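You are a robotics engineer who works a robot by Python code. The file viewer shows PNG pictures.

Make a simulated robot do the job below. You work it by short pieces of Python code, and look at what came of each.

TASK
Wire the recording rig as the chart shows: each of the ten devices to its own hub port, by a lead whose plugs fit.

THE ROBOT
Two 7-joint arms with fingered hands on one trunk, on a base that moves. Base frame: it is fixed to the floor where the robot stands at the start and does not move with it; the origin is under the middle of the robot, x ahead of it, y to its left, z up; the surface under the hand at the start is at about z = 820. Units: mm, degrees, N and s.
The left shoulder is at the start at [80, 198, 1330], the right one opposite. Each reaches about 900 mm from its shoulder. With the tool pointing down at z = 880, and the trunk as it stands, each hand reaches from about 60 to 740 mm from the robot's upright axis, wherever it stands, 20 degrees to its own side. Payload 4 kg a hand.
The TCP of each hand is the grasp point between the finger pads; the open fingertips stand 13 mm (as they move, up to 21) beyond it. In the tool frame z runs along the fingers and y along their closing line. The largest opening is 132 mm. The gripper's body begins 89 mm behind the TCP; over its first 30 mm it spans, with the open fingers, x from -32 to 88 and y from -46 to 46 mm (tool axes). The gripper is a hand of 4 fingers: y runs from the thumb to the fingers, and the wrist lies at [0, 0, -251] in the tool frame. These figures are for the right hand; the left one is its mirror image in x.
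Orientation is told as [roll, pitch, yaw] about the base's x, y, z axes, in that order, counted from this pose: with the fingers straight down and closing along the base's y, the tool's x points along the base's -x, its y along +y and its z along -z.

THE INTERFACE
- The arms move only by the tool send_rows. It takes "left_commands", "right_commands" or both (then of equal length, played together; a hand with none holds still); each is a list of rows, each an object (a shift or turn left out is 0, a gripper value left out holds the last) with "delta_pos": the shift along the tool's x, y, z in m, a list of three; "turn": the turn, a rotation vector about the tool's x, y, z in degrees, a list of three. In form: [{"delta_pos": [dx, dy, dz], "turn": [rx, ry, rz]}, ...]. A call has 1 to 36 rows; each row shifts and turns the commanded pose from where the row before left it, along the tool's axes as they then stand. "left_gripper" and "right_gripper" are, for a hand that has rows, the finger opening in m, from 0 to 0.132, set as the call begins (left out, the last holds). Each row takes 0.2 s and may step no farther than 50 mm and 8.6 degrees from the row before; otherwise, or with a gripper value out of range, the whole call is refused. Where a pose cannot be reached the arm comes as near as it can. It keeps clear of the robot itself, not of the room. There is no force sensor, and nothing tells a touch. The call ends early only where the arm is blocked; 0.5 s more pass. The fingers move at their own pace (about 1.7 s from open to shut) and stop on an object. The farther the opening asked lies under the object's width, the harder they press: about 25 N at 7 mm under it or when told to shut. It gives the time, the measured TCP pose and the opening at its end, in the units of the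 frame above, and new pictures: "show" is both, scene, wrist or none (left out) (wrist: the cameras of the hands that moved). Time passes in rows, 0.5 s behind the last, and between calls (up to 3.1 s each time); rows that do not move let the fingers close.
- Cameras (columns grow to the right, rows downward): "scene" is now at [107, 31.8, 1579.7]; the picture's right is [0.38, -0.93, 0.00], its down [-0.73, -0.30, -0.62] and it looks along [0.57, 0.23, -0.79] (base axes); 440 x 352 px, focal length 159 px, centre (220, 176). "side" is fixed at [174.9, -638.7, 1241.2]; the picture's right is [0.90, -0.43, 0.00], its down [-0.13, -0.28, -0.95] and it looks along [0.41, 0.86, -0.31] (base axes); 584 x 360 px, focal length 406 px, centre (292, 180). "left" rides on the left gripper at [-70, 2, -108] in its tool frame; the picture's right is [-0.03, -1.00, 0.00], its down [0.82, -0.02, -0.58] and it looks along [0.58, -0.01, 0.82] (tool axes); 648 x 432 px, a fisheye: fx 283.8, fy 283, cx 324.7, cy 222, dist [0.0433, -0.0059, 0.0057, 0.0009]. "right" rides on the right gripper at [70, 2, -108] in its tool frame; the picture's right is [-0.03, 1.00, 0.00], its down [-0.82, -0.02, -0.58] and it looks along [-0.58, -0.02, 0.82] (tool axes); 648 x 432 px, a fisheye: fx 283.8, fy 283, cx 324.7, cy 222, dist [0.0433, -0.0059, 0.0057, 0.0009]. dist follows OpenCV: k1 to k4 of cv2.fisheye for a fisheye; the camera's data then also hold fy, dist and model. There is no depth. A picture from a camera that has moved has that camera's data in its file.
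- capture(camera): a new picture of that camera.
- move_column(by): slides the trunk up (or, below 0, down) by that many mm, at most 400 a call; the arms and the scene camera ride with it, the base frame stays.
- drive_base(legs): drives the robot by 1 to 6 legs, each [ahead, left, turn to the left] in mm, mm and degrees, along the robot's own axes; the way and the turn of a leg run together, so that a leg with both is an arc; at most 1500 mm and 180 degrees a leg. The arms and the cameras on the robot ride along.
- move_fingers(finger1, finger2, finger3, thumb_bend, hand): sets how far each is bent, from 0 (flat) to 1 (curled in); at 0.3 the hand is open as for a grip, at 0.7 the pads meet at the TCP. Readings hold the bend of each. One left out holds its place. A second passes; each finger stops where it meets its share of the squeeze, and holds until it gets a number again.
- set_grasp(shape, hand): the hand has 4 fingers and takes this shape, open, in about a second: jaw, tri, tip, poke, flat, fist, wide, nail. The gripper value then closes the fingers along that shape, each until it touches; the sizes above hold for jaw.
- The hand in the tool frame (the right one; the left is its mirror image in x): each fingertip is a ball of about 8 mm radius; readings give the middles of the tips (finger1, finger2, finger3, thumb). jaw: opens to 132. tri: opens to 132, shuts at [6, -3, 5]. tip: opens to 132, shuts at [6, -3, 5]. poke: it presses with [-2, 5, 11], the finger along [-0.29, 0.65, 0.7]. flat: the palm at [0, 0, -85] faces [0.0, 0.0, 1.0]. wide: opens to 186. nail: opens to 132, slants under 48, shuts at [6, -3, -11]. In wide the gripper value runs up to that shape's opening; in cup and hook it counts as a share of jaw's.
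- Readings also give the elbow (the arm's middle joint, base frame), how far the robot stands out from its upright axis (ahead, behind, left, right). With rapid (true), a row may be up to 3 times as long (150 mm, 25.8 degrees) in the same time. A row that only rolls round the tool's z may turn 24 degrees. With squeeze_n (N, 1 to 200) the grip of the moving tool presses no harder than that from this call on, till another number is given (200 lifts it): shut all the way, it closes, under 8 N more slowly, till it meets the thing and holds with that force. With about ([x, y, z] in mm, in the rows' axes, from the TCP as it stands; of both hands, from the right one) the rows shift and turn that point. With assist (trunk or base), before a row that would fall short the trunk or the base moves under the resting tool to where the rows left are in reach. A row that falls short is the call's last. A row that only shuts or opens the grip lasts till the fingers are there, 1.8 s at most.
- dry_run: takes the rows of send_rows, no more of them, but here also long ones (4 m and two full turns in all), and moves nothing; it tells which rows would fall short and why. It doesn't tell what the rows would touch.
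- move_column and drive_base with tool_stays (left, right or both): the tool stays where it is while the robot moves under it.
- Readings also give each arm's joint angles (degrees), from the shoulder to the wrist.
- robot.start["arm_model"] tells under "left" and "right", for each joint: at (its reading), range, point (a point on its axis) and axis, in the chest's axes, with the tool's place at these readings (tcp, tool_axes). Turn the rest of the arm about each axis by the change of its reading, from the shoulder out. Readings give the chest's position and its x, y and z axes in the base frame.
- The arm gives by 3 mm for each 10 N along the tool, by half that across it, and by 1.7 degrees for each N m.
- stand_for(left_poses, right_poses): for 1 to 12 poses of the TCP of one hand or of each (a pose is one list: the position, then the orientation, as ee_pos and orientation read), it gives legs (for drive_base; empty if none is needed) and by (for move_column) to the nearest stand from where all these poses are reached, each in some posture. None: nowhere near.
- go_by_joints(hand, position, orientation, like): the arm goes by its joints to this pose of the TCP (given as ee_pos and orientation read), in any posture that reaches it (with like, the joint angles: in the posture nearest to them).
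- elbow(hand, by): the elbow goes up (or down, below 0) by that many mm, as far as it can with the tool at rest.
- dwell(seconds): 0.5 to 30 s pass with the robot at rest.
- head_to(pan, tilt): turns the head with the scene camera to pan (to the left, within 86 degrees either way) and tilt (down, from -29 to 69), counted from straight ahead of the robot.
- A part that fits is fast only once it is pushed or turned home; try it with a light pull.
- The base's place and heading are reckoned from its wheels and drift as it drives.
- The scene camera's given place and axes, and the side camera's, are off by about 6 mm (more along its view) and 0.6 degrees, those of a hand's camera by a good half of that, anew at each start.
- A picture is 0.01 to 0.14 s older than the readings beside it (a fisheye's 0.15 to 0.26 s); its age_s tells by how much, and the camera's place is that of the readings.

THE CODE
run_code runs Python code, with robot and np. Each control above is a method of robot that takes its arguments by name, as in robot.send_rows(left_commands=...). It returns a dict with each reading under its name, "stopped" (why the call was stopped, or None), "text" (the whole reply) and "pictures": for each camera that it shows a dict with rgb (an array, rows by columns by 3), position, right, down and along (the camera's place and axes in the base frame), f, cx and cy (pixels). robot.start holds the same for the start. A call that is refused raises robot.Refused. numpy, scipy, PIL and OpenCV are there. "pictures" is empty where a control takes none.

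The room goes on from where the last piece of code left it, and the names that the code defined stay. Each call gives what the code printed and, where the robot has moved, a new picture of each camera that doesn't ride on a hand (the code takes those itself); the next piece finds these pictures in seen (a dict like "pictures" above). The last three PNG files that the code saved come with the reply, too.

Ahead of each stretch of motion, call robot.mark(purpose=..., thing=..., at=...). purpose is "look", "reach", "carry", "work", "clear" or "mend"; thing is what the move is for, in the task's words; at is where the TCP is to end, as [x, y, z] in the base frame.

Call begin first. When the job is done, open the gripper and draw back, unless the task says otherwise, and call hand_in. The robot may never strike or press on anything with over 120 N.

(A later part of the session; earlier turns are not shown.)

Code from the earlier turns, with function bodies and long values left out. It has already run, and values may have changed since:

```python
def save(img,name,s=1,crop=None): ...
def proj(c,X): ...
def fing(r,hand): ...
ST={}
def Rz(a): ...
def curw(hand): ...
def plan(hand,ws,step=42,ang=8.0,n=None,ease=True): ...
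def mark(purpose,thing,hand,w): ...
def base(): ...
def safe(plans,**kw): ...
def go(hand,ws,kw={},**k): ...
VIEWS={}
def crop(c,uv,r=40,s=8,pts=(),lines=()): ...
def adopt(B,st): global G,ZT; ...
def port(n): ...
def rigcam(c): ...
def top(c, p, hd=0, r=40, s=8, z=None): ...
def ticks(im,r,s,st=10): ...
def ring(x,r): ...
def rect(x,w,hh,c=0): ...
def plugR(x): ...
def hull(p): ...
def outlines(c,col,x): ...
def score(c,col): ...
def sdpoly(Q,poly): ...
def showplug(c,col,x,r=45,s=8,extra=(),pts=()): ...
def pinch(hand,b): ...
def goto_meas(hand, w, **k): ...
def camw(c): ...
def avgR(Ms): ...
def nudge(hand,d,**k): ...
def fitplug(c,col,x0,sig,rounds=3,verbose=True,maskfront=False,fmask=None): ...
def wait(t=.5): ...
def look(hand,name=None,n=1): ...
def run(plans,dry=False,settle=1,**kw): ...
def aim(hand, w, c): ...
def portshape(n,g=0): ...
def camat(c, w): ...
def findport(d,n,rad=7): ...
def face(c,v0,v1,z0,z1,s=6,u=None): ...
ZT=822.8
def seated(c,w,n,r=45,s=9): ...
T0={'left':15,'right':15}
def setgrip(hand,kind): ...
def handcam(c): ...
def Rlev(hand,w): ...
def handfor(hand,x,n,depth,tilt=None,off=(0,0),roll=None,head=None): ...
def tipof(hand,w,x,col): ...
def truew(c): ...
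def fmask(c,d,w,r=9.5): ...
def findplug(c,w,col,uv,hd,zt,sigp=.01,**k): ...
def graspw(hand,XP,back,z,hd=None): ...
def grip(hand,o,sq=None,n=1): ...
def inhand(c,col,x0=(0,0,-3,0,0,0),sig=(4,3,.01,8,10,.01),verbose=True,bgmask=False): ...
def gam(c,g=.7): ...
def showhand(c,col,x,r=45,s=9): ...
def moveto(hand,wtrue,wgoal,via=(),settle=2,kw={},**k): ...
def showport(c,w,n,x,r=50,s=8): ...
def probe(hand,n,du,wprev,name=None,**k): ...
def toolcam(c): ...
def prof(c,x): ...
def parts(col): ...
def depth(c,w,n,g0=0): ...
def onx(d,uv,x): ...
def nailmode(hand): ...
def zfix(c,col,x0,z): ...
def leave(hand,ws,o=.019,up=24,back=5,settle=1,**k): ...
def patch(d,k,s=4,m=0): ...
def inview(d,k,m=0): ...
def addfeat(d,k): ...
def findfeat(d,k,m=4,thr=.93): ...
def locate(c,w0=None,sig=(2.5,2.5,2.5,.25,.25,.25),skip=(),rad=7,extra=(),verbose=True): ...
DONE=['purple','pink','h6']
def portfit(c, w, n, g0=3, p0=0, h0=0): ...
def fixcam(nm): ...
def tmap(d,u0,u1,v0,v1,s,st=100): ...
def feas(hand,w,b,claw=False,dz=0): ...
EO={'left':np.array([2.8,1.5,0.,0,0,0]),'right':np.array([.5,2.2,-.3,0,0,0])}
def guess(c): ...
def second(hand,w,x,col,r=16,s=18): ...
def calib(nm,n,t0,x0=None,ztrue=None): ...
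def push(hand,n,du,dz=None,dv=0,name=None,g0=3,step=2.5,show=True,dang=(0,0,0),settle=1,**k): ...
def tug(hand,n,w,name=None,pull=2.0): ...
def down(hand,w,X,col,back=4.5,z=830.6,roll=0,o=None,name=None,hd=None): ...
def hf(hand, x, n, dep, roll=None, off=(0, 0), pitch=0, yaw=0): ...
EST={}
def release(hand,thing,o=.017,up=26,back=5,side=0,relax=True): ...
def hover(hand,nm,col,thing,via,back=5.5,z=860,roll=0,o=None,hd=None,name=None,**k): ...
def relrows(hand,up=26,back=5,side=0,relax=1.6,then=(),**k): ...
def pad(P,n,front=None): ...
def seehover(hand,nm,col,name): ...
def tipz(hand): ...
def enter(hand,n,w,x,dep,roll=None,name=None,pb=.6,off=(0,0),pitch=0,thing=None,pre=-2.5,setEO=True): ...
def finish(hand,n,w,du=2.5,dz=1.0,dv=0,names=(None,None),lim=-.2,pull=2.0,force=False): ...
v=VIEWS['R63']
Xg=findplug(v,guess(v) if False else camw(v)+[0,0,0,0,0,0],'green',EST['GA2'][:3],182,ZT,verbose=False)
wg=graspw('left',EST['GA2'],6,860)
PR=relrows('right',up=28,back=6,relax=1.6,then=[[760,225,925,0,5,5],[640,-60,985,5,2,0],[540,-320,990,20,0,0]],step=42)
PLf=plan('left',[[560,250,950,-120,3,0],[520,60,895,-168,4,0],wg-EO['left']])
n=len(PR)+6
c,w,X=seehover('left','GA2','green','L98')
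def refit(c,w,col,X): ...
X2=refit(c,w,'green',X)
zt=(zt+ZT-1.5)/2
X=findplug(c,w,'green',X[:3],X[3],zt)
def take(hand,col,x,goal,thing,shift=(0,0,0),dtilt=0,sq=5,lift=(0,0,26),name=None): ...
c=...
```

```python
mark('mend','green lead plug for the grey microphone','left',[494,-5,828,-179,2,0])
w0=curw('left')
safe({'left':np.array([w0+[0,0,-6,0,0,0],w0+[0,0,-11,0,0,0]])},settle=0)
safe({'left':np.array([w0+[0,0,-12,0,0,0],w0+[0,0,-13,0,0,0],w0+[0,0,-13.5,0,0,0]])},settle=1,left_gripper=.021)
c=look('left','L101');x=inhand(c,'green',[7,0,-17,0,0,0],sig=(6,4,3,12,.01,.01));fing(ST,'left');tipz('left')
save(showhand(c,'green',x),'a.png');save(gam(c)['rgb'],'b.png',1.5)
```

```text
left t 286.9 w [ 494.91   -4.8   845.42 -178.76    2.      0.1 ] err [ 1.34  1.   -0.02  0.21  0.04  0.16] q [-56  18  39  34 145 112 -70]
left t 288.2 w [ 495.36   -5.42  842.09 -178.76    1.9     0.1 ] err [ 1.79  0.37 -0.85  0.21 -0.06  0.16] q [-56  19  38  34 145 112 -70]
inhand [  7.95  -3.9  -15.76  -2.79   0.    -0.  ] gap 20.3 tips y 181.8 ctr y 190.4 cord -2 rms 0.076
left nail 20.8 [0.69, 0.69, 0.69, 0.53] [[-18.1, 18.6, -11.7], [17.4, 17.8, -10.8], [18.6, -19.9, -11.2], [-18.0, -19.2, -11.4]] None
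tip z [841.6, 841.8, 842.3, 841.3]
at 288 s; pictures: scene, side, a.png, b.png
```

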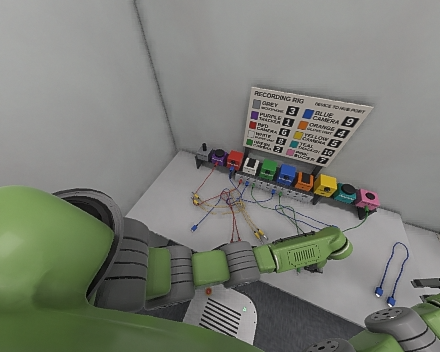

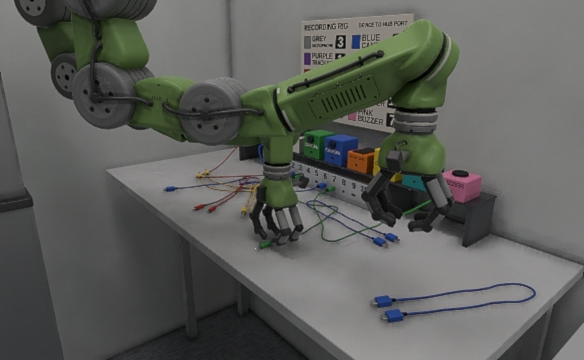

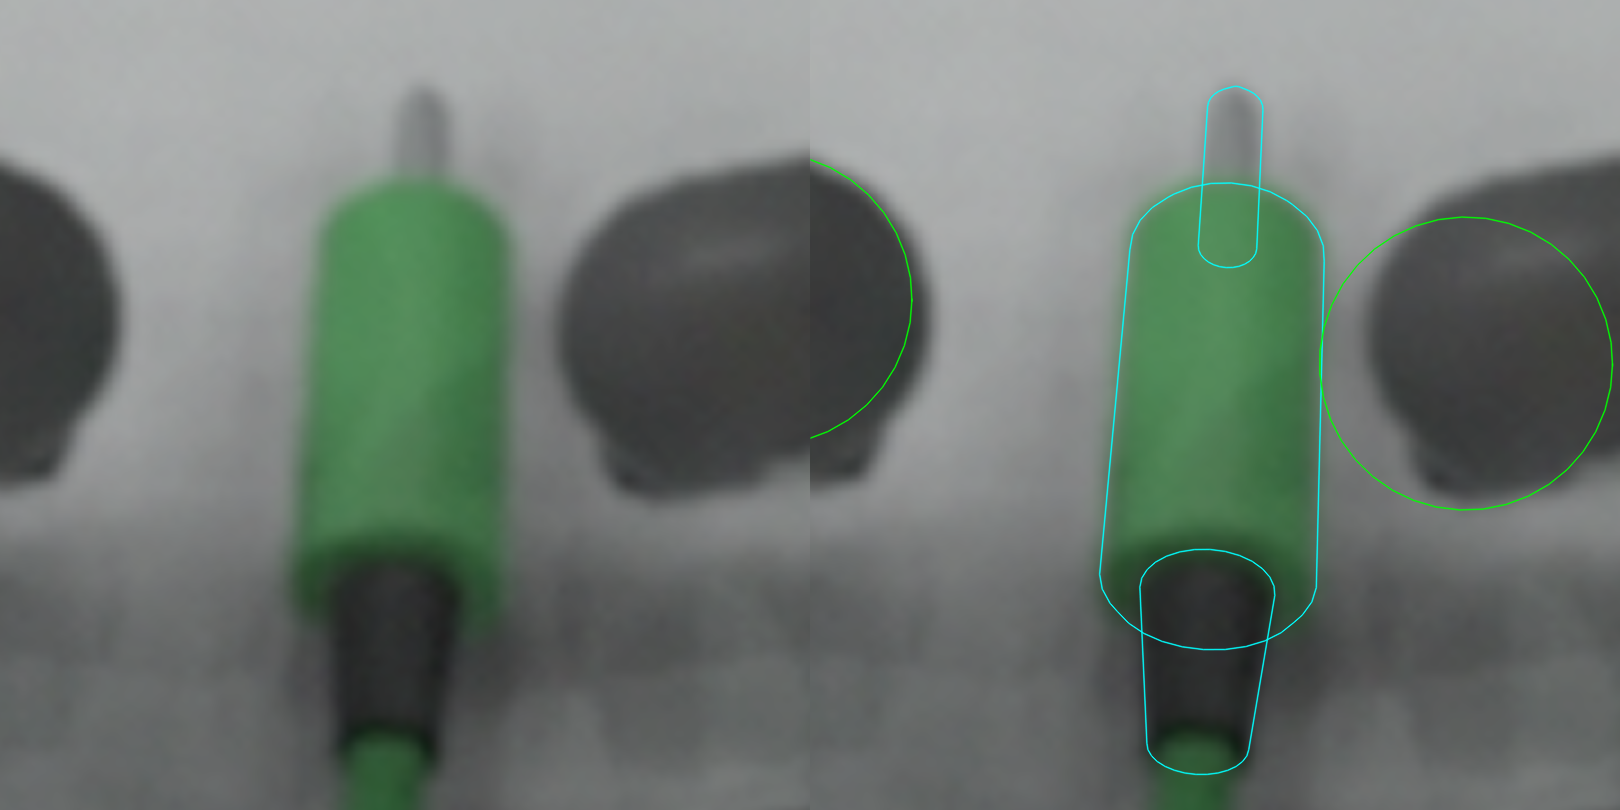

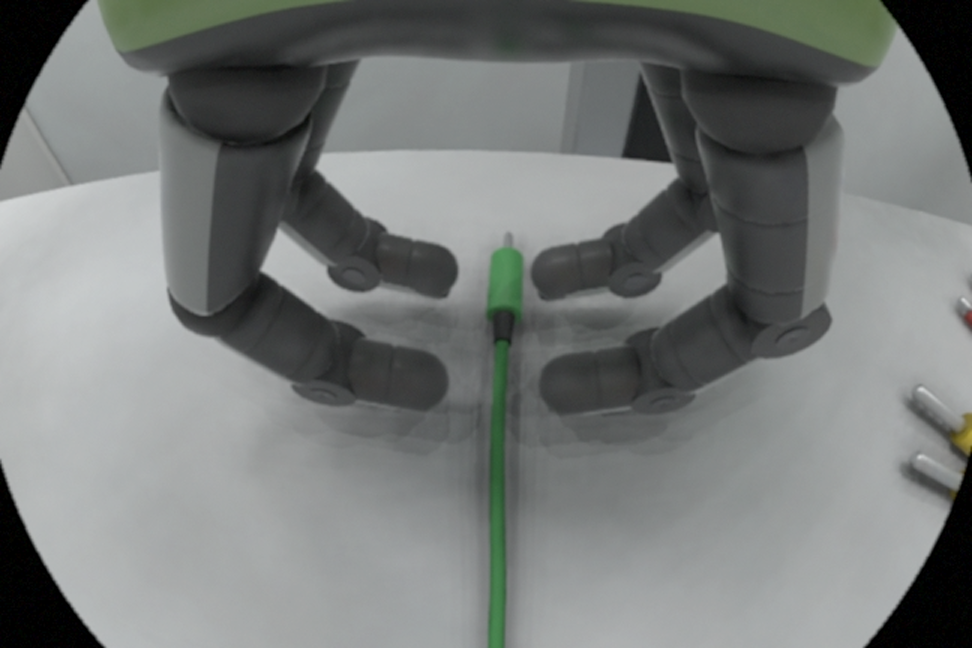

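```python
w0=curw('left');wg=w0+np.r_[Rz(w0[3])@[2.0,-3.4,0],-2.5,0,0];wg[2]=825.2
go('left',[wg+[0,0,9,0,0,0],wg],step=8,kw=dict(settle=1));tipz('left')
c=look('left','L102');x=inhand(c,'green',[6,0,-3,0,0,0],sig=(4,3,3,8,.01,.01));a=showhand(c,'green',x)
safe({'left':np.array([curw('left')]*1)},settle=1,squeeze_n=8,left_gripper=0);fing(ST,'left');tipz('left')
c=look('left','L103');x=inhand(c,'green',x,sig=(4,3,3,8,5,.01));save(np.vstack([a,showhand(c,'green',x)]),'a.png',.8)
```

```text
left t 289.3 w [ 494.12   -4.25  827.59 -181.26    1.9     0.1 ] err [ 2.61 -1.82  2.39  0.21 -0.06  0.16] q [-56  19  36  33 147 109 -70]
tip z [827.5, 827.3, 827.6, 827.2]
inhand [ 5.83 -1.29 -2.9   0.26  0.    0.  ] gap 20.0 tips y 181.4 ctr y 175.6 cord -4 rms 0.075
left t 290.2 w [ 493.77   -5.69  827.09 -181.26    1.9     0.2 ] err [ 2.26 -3.26  1.89  0.21 -0.06  0.26] q [-56  20  36  33 147 109 -71]
left nail 8.6 [0.74, 0.72, 0.72, 0.59] [[-18.0, 9.2, -11.4], [18.2, 13.0, -9.8], [18.8, -11.5, -10.3], [-18.2, -11.3, -11.1]] None
tip z [826.3, 825.9, 826.5, 826.0]
inhand [ 6.49  0.29 -2.37  1.21  1.78  0.  ] gap 10.5 tips y 178.4 ctr y 173.7 cord 2 rms 0.067
at 290 s; pictures: scene, side, a.png
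```

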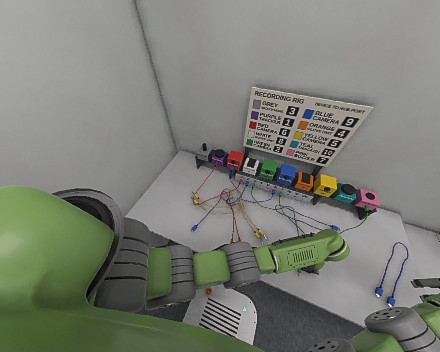

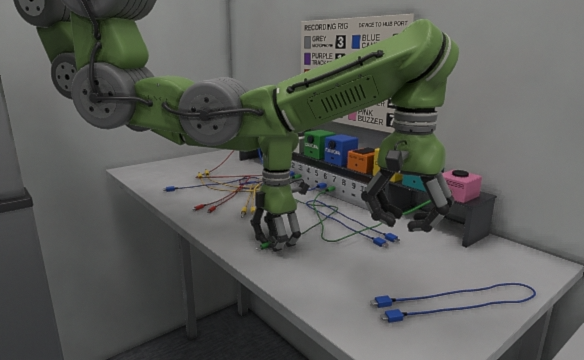

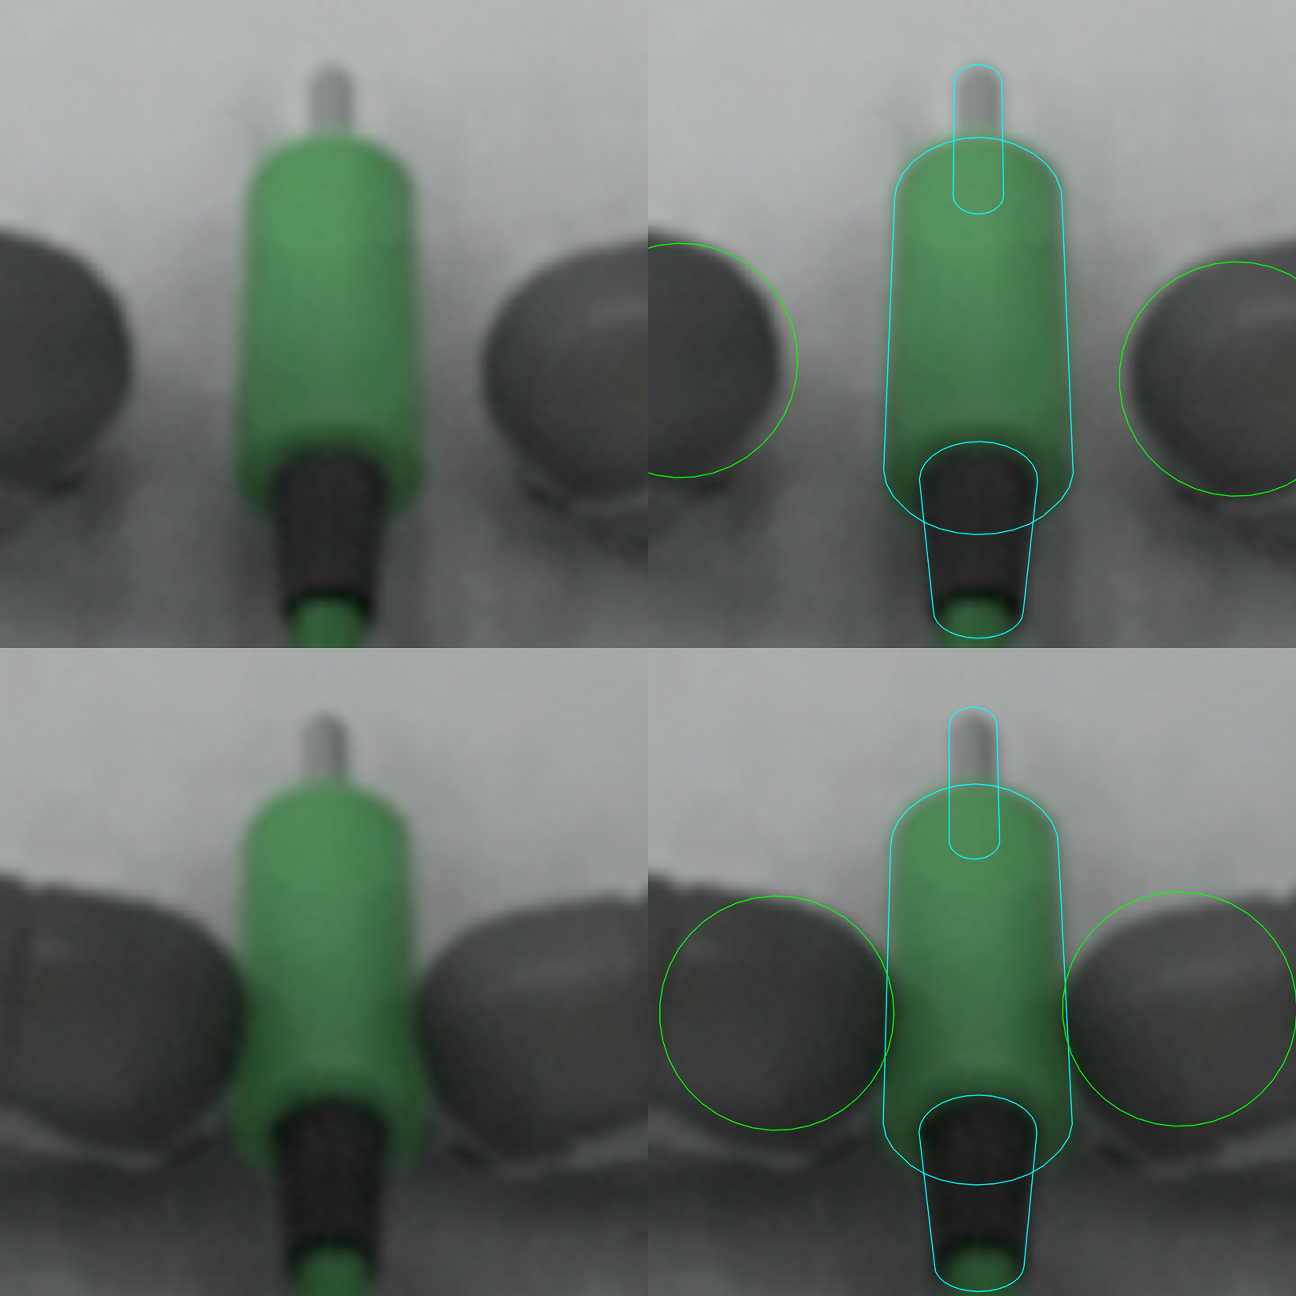

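```python
mark('carry','green lead plug to the grey microphone','left',handfor('left',x,'grey',-8))
go('left',[curw('left')+[0,0,30,0,0,0]],step=8,kw=dict(settle=0));fing(ST,'left')
c=look('left','L104');x=inhand(c,'green',x,sig=(4,3,3,8,8,.01));save(showhand(c,'green',x),'a.png')
sd=fixcam('side');sc=fixcam('scene');save(crop(gam(sd),proj(sd,[720,30,830])[0],70,8),'b.png');save(tmap(sc,380,860,-380,680,1.4),'c.png')
```

```text
left t 291.6 w [ 493.71   -2.72  854.05 -181.26    2.1     0.  ] err [ 2.2  -0.29 -1.15  0.21  0.14  0.06] q [-56  17  41  34 144 114 -73]
left nail 1.6 [0.75, 0.73, 0.73, 0.61] [[-18.0, 6.3, -10.1], [18.5, 11.1, -10.9], [19.1, -11.2, -10.7], [-18.2, -8.1, -10.4]] None
inhand [  5.85   0.05  -8.81   0.5  -11.01   0.  ] gap 7.2 tips y 180.3 ctr y 184.0 cord -1 rms 0.102
at 292 s; pictures: scene, side, a.png, b.png, c.png
```

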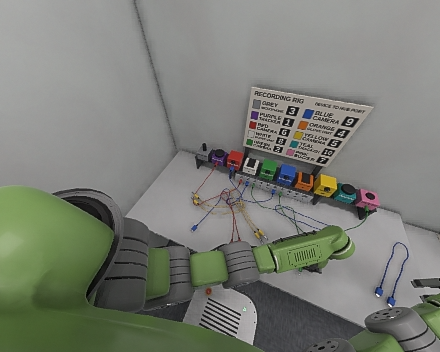

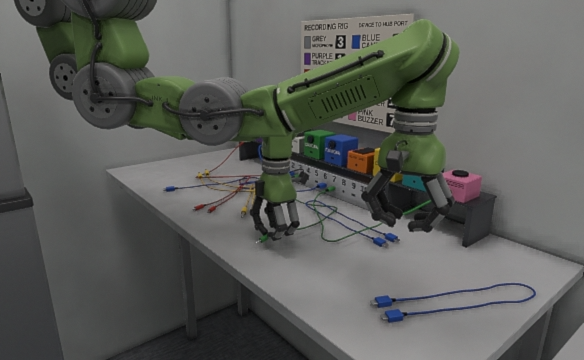

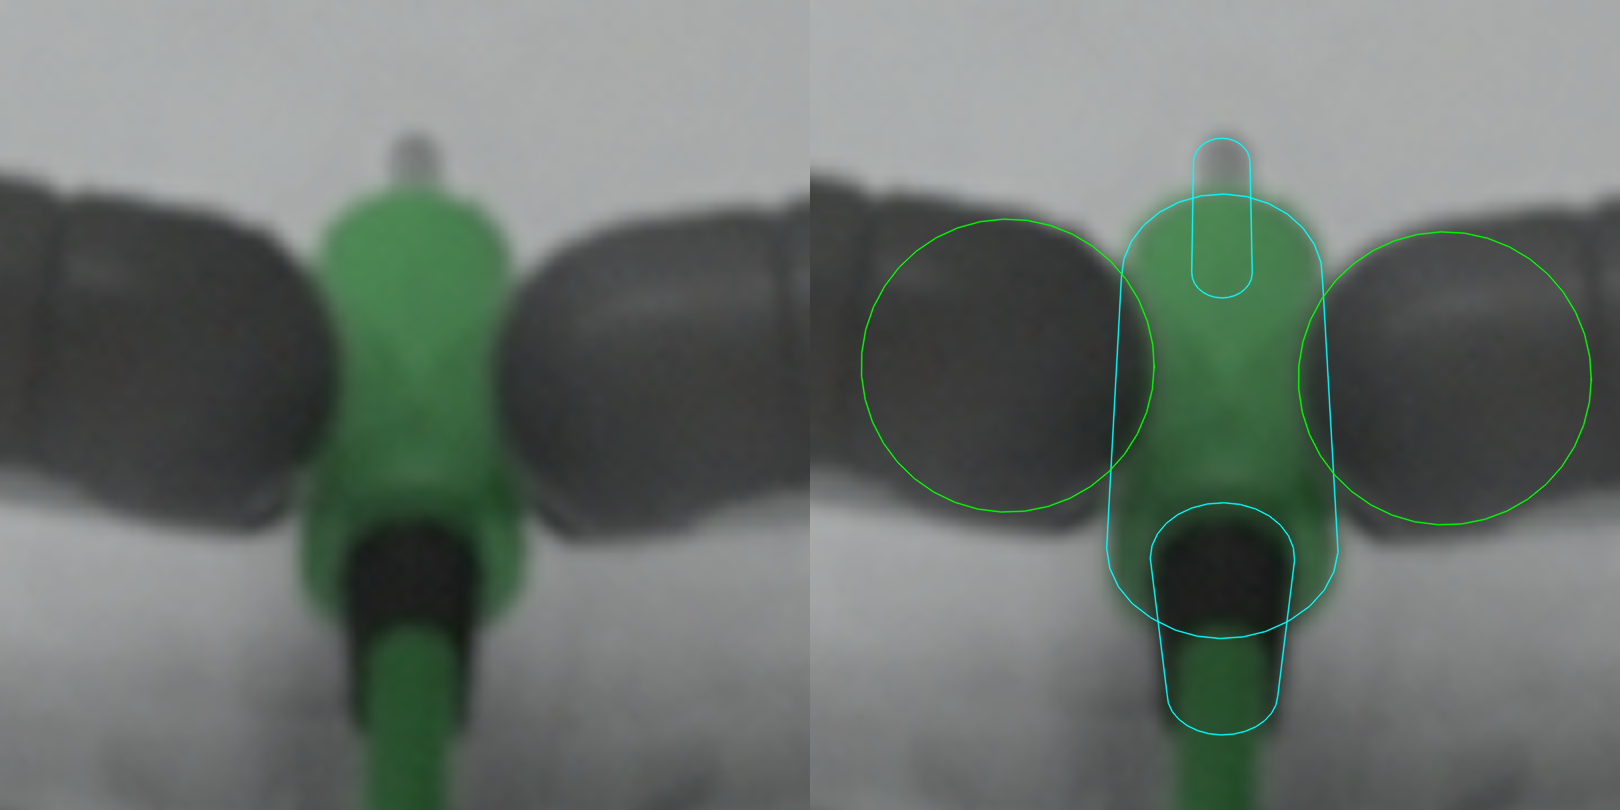

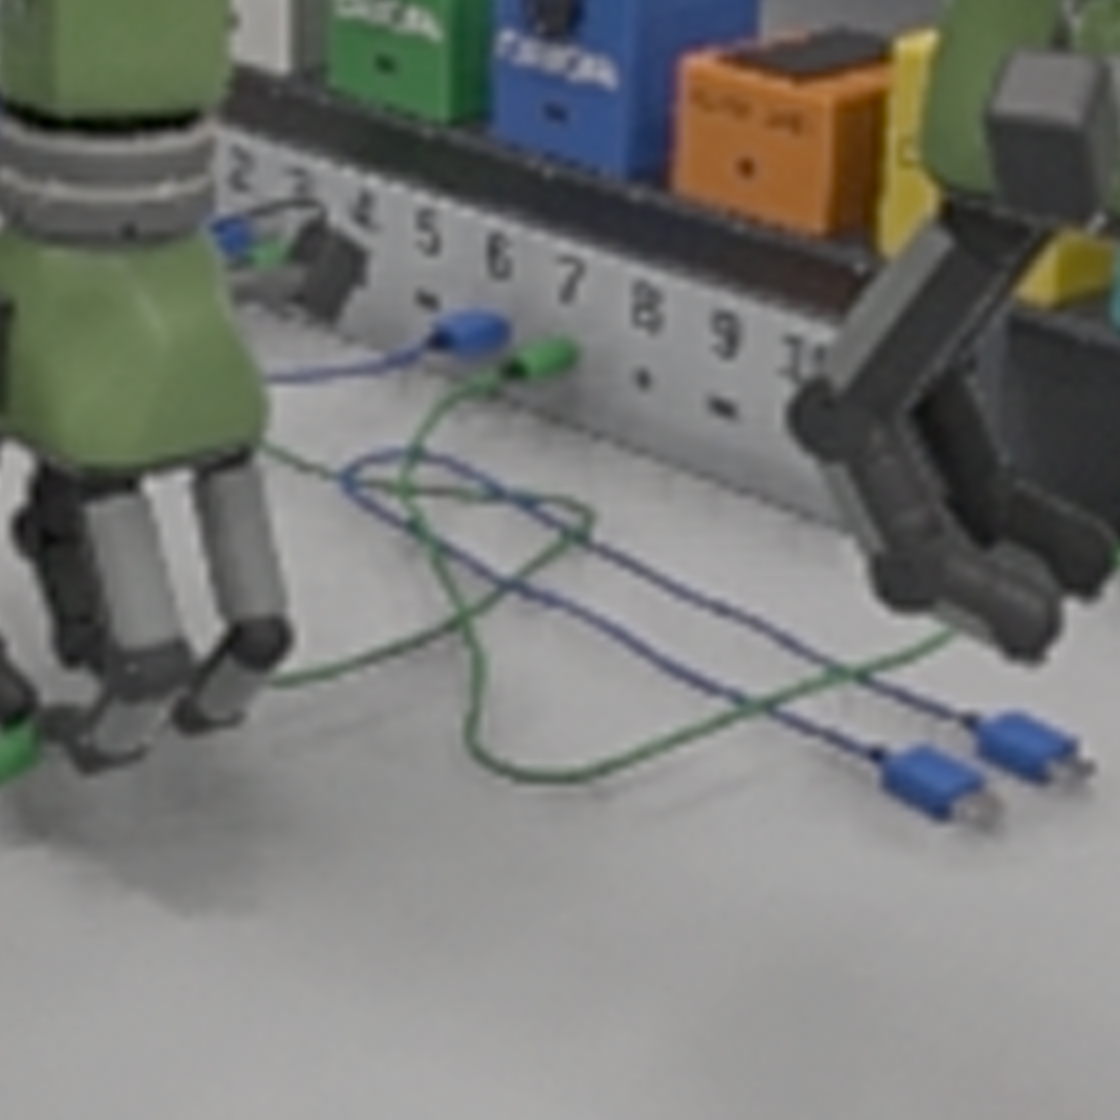

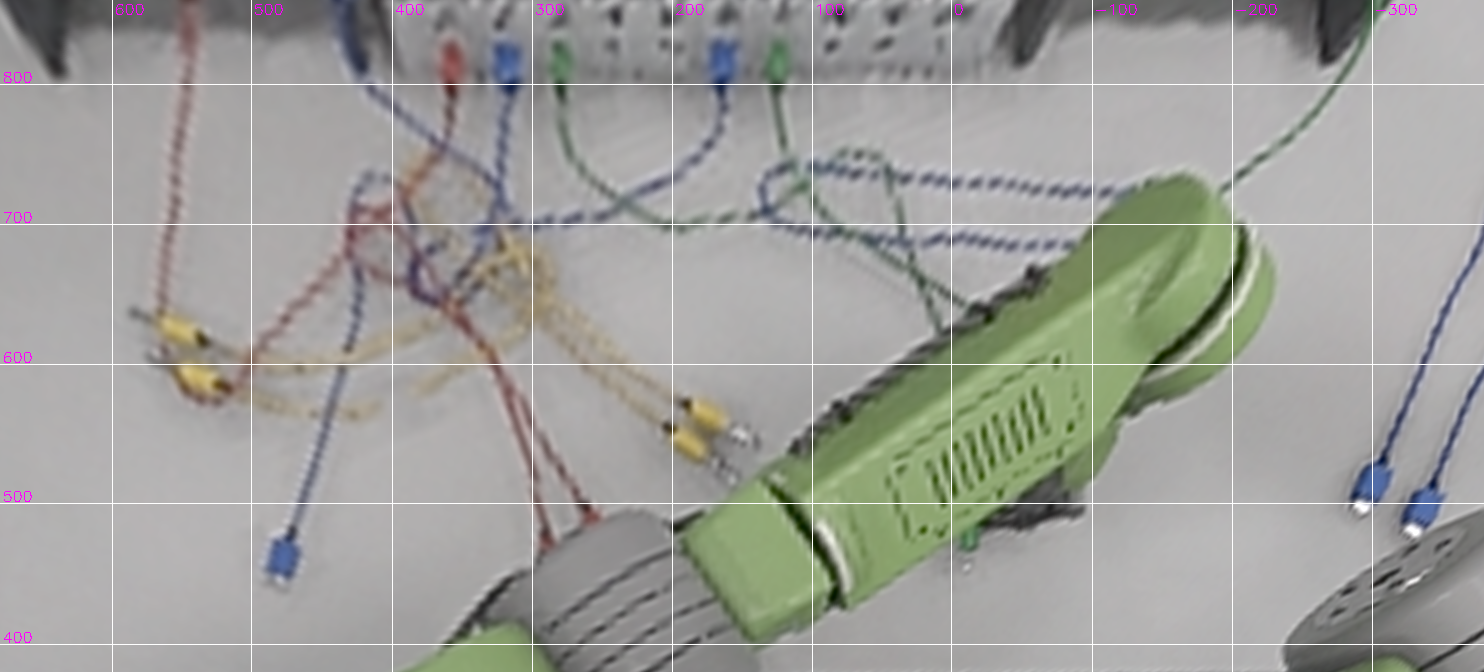

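```python
mark('mend','green lead plug for the grey microphone','left',[494,-5,828,-181,2,0])
w0=curw('left');f=lambda z:np.r_[w0[:2],z,w0[3:]]
safe({'left':np.array([f(850),f(842),f(836)])},settle=0)
safe({'left':np.array([f(835),f(834.5),f(831),f(826.5)])},settle=0,left_gripper=.017)
c=look('left','L105');x=inhand(c,'green',[6,0,-3,0,0,0],sig=(4,3,3,8,.01,.01));a=showhand(c,'green',x);tipz('left')
if abs(x[1])<2.5 and 3<x[0]<9 and x[2]>-5:
    safe({'left':np.array([f(826.5)])},settle=2,squeeze_n=22,left_gripper=0);fing(ST,'left');tipz('left')
    c=look('left','L106');x=inhand(c,'green',x,sig=(4,3,3,8,5,.01));a=np.vstack([a,showhand(c,'green',x)])
save(a,'a.png',.8)
```

```text
left t 292.7 w [ 493.38   -0.71  834.85 -181.27    2.1    -0.1 ] err [ 1.87  1.73 -1.15  0.2   0.14 -0.04] q [-56  18  38  34 146 111 -72]
left t 293.9 w [ 493.08   -0.83  827.56 -181.26    1.8     0.  ] err [ 1.57  1.6   1.06  0.21 -0.16  0.06] q [-56  19  37  34 146 109 -71]
inhand [ 7.98  0.75 -2.37  0.82  0.    0.  ] gap 16.7 tips y 180.2 ctr y 171.5 cord -2 rms 0.074
tip z [828.2, 827.9, 827.6, 827.4]
left t 295.0 w [ 494.27   -3.31  829.3  -181.46    1.6     0.1 ] err [ 2.76 -0.88  2.8   0.01 -0.36  0.16] q [-56  19  37  34 146 109 -71]
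left nail 3.9 [0.75, 0.72, 0.72, 0.61] [[-17.6, 8.9, -10.6], [17.7, 14.3, -10.6], [17.6, -12.5, -10.2], [-19.2, -8.4, -10.9]] None
tip z [827.9, 828.9, 828.5, 828.2]
inhand [ 9.6  -0.84 -4.4  -0.46  2.04  0.  ] gap 11.8 tips y 180.8 ctr y 172.2 cord -2 rms 0.069
at 295 s; pictures: scene, side, a.png
```

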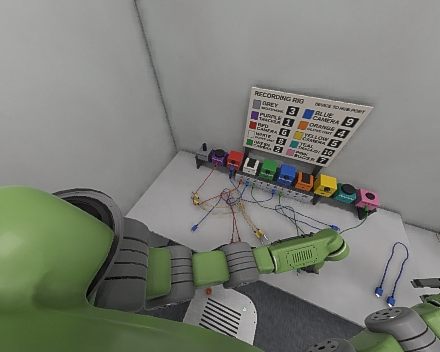

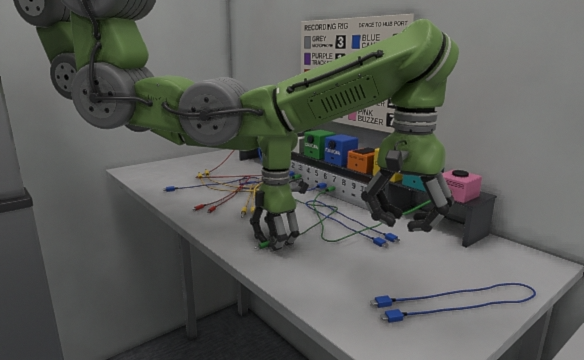

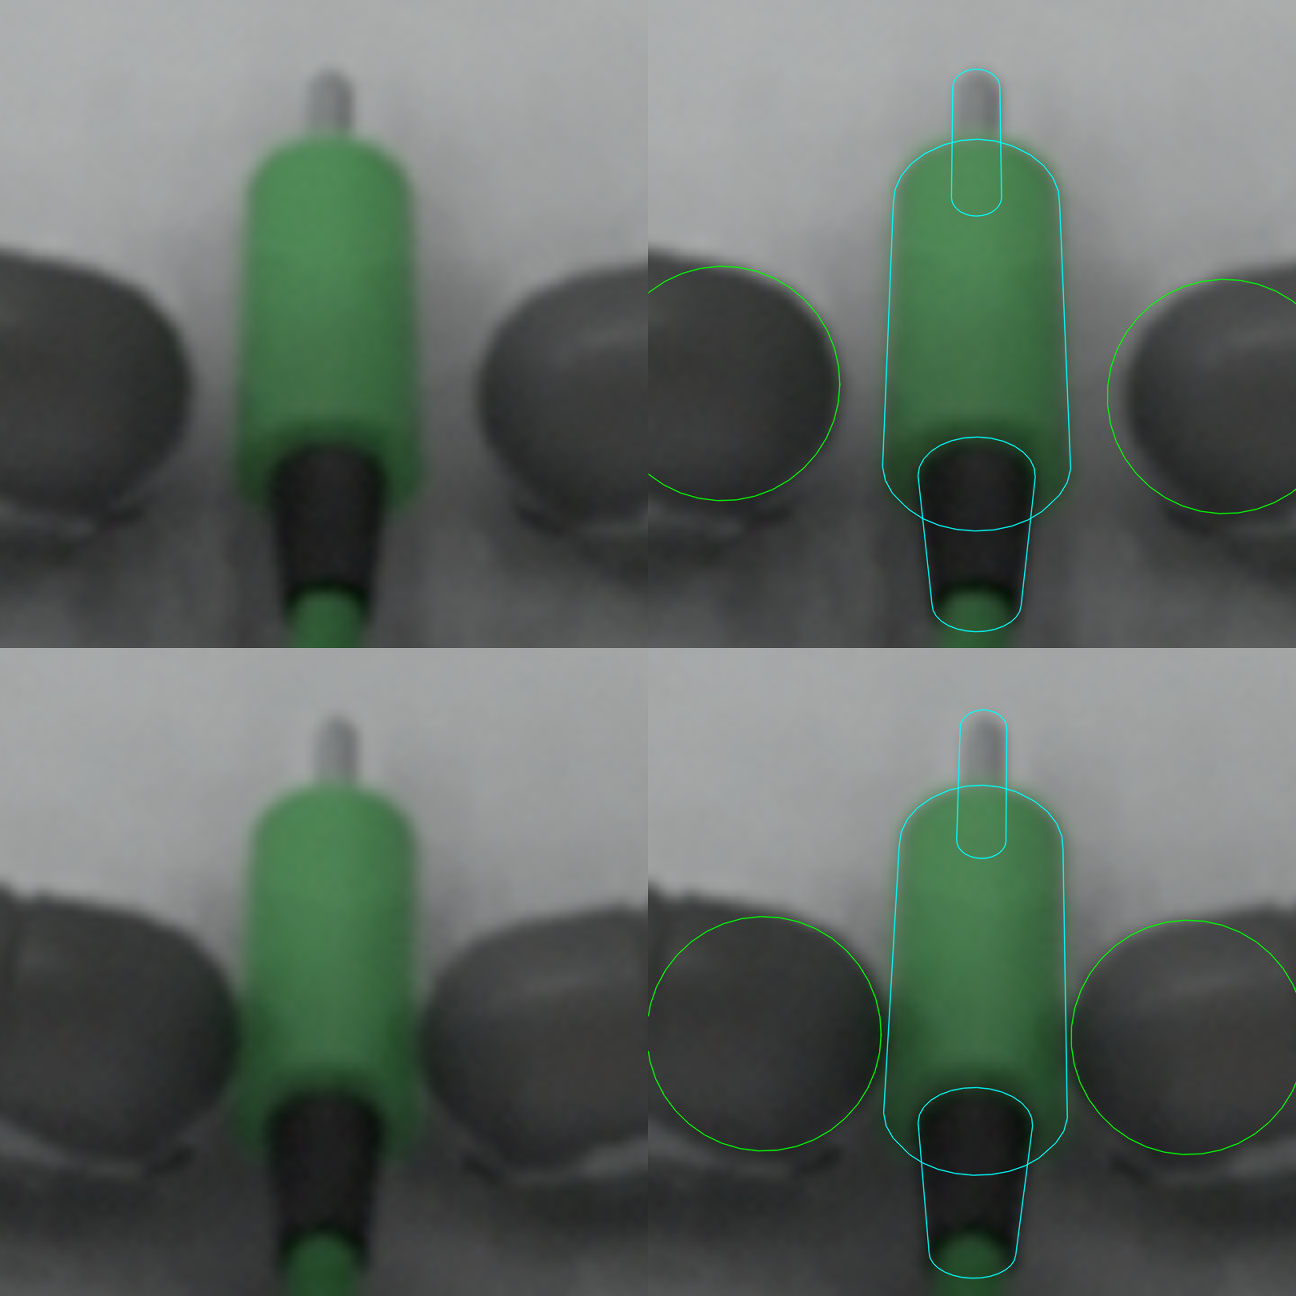

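```python
safe({'left':np.array([f(827.8),f(828.8),f(829.4)])},settle=1);fing(ST,'left');tipz('left')
c=look('left','L107');x=inhand(c,'green',x,sig=(4,3,3,8,5,.01));save(showhand(c,'green',x),'a.png',.8)
```

```text
left t 296.1 w [ 493.39   -2.95  828.46 -181.37    1.8    -0.1 ] err [ 1.88 -0.52 -0.94  0.1  -0.16 -0.04] q [-56  19  37  34 146 110 -71]
left nail 1.7 [0.76, 0.73, 0.74, 0.86] [[-17.9, 6.1, -12.3], [17.6, 10.9, -11.4], [17.5, -8.4, -11.6], [-19.2, -7.3, -10.9]] None
tip z [828.6, 828.9, 829.0, 827.2]
inhand [11.03 -1.01 -4.53 -0.01  4.27  0.  ] gap 6.9 tips y 176.5 ctr y 170.3 cord 5 rms 0.078
at 296 s; pictures: scene, side, a.png
```

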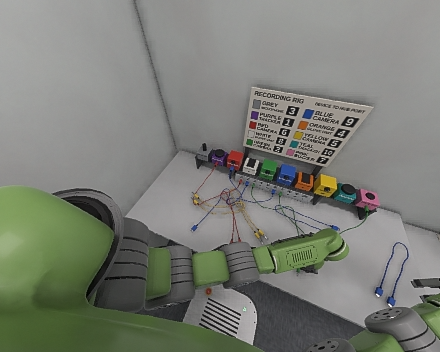

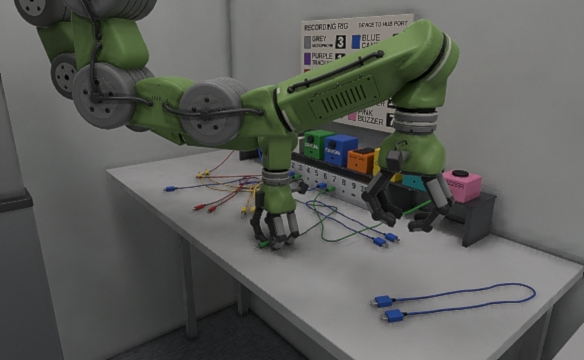

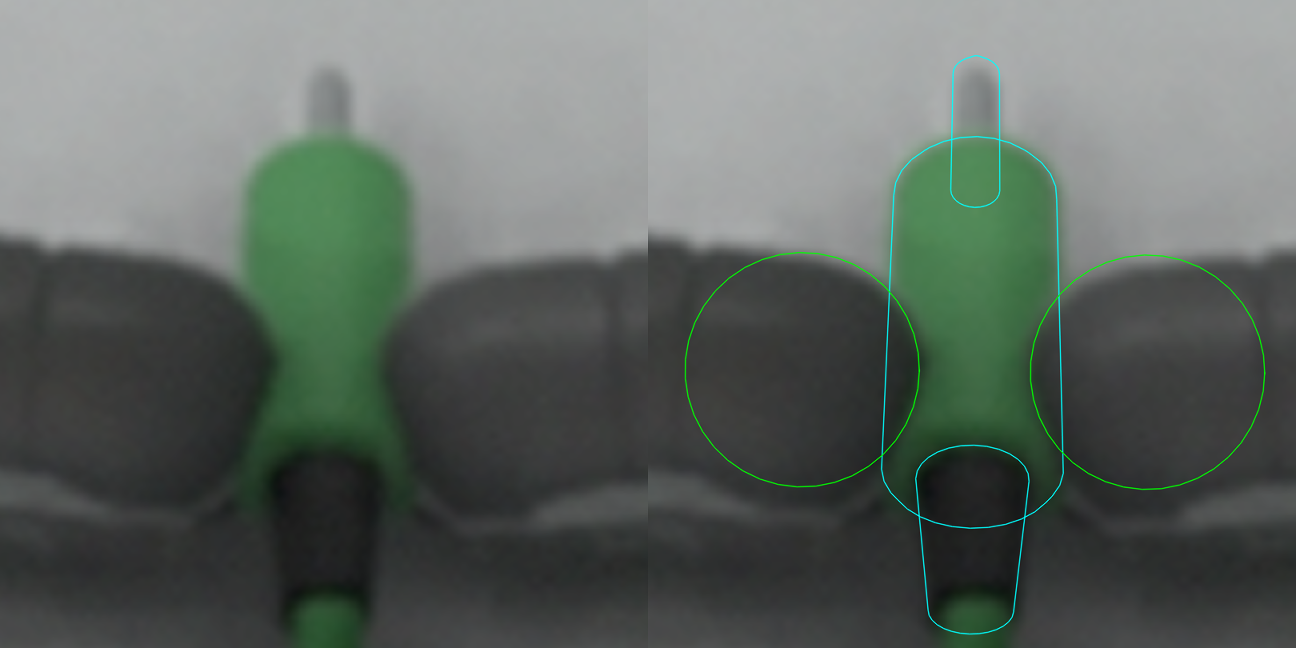

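```python
mark('carry','green lead plug to the grey microphone','left',handfor('left',x,'grey',-8))
go('left',[curw('left')+[0,0,28,0,0,0]],step=8,kw=dict(settle=0,squeeze_n=200,left_gripper=0));fing(ST,'left')
c=look('left','L108');x=inhand(c,'green',x,sig=(4,3,3,8,8,.01));save(showhand(c,'green',x),'a.png',.8)
```

```text
left t 297.7 w [ 495.26   -2.39  856.68 -181.27    2.2    -0.1 ] err [ 3.75  0.04 -0.72  0.2   0.24 -0.04] q [-56  17  42  34 143 115 -74]
left nail 0.0 [0.77, 0.74, 0.74, 0.86] [[-18.1, 2.2, -12.0], [17.6, 10.9, -11.4], [18.3, -9.3, -12.0], [-18.3, -3.4, -11.9]] None
inhand [ 9.04 -0.84 -2.89  0.12  1.46  0.  ] gap 6.8 tips y 176.6 ctr y 170.8 cord 2 rms 0.067
at 298 s; pictures: scene, side, a.png
```

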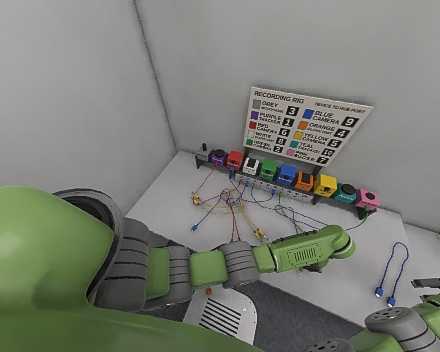

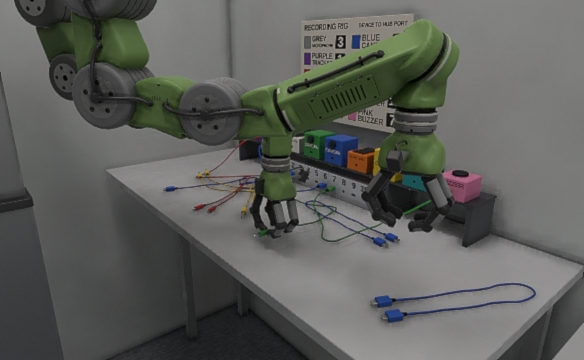

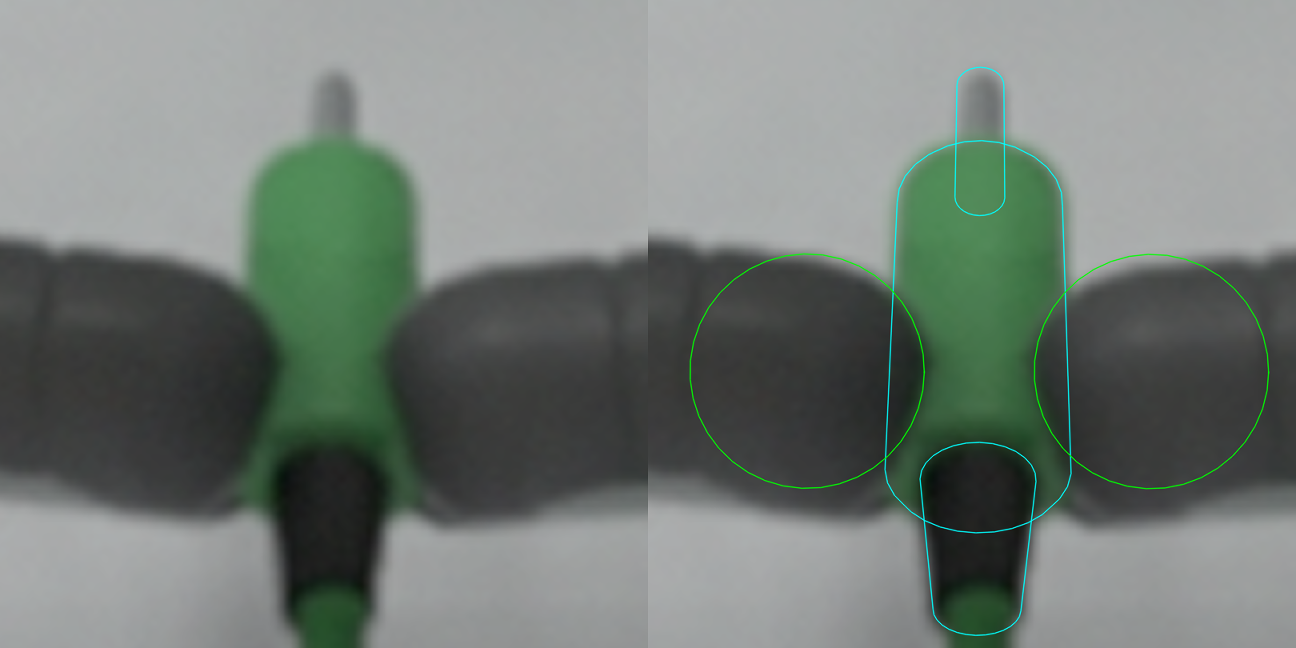

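```python
go('left',[[520,120,885,-160,2,0],[600,300,925,-110,2,0],[680,470,948,-55,2,0]],step=34,kw=dict(settle=0));fing(ST,'left')
c=look('left','L109');x=inhand(c,'green',x,sig=(4,3,3,8,8,.01));save(gam(c)['rgb'],'a.png',1.5)
sd=fixcam('side');sc=fixcam('scene');save(crop(gam(sd),proj(sd,[720,130,830])[0],90,7),'b.png');save(tmap(sc,380,860,-380,680,1.4),'c.png')
```

```text
left t 302.1 w [681.6  470.5  946.79 -55.17   1.9   -0.1 ] err [ 1.6   0.5  -1.21 -0.17 -0.1  -0.1 ] q [  8  -4  61  56 125 144 -30]
left nail 0.0 [0.77, 0.74, 0.74, 0.86] [[-18.1, 2.2, -12.0], [17.6, 10.9, -11.4], [18.3, -9.3, -12.0], [-18.3, -3.4, -11.9]] None
inhand [10.84 -1.05 -4.49 -0.75  1.65  0.  ] gap 6.7 tips y 176.7 ctr y 170.5 cord -16 rms 0.086
at 302 s; pictures: scene, side, a.png, b.png, c.png
```

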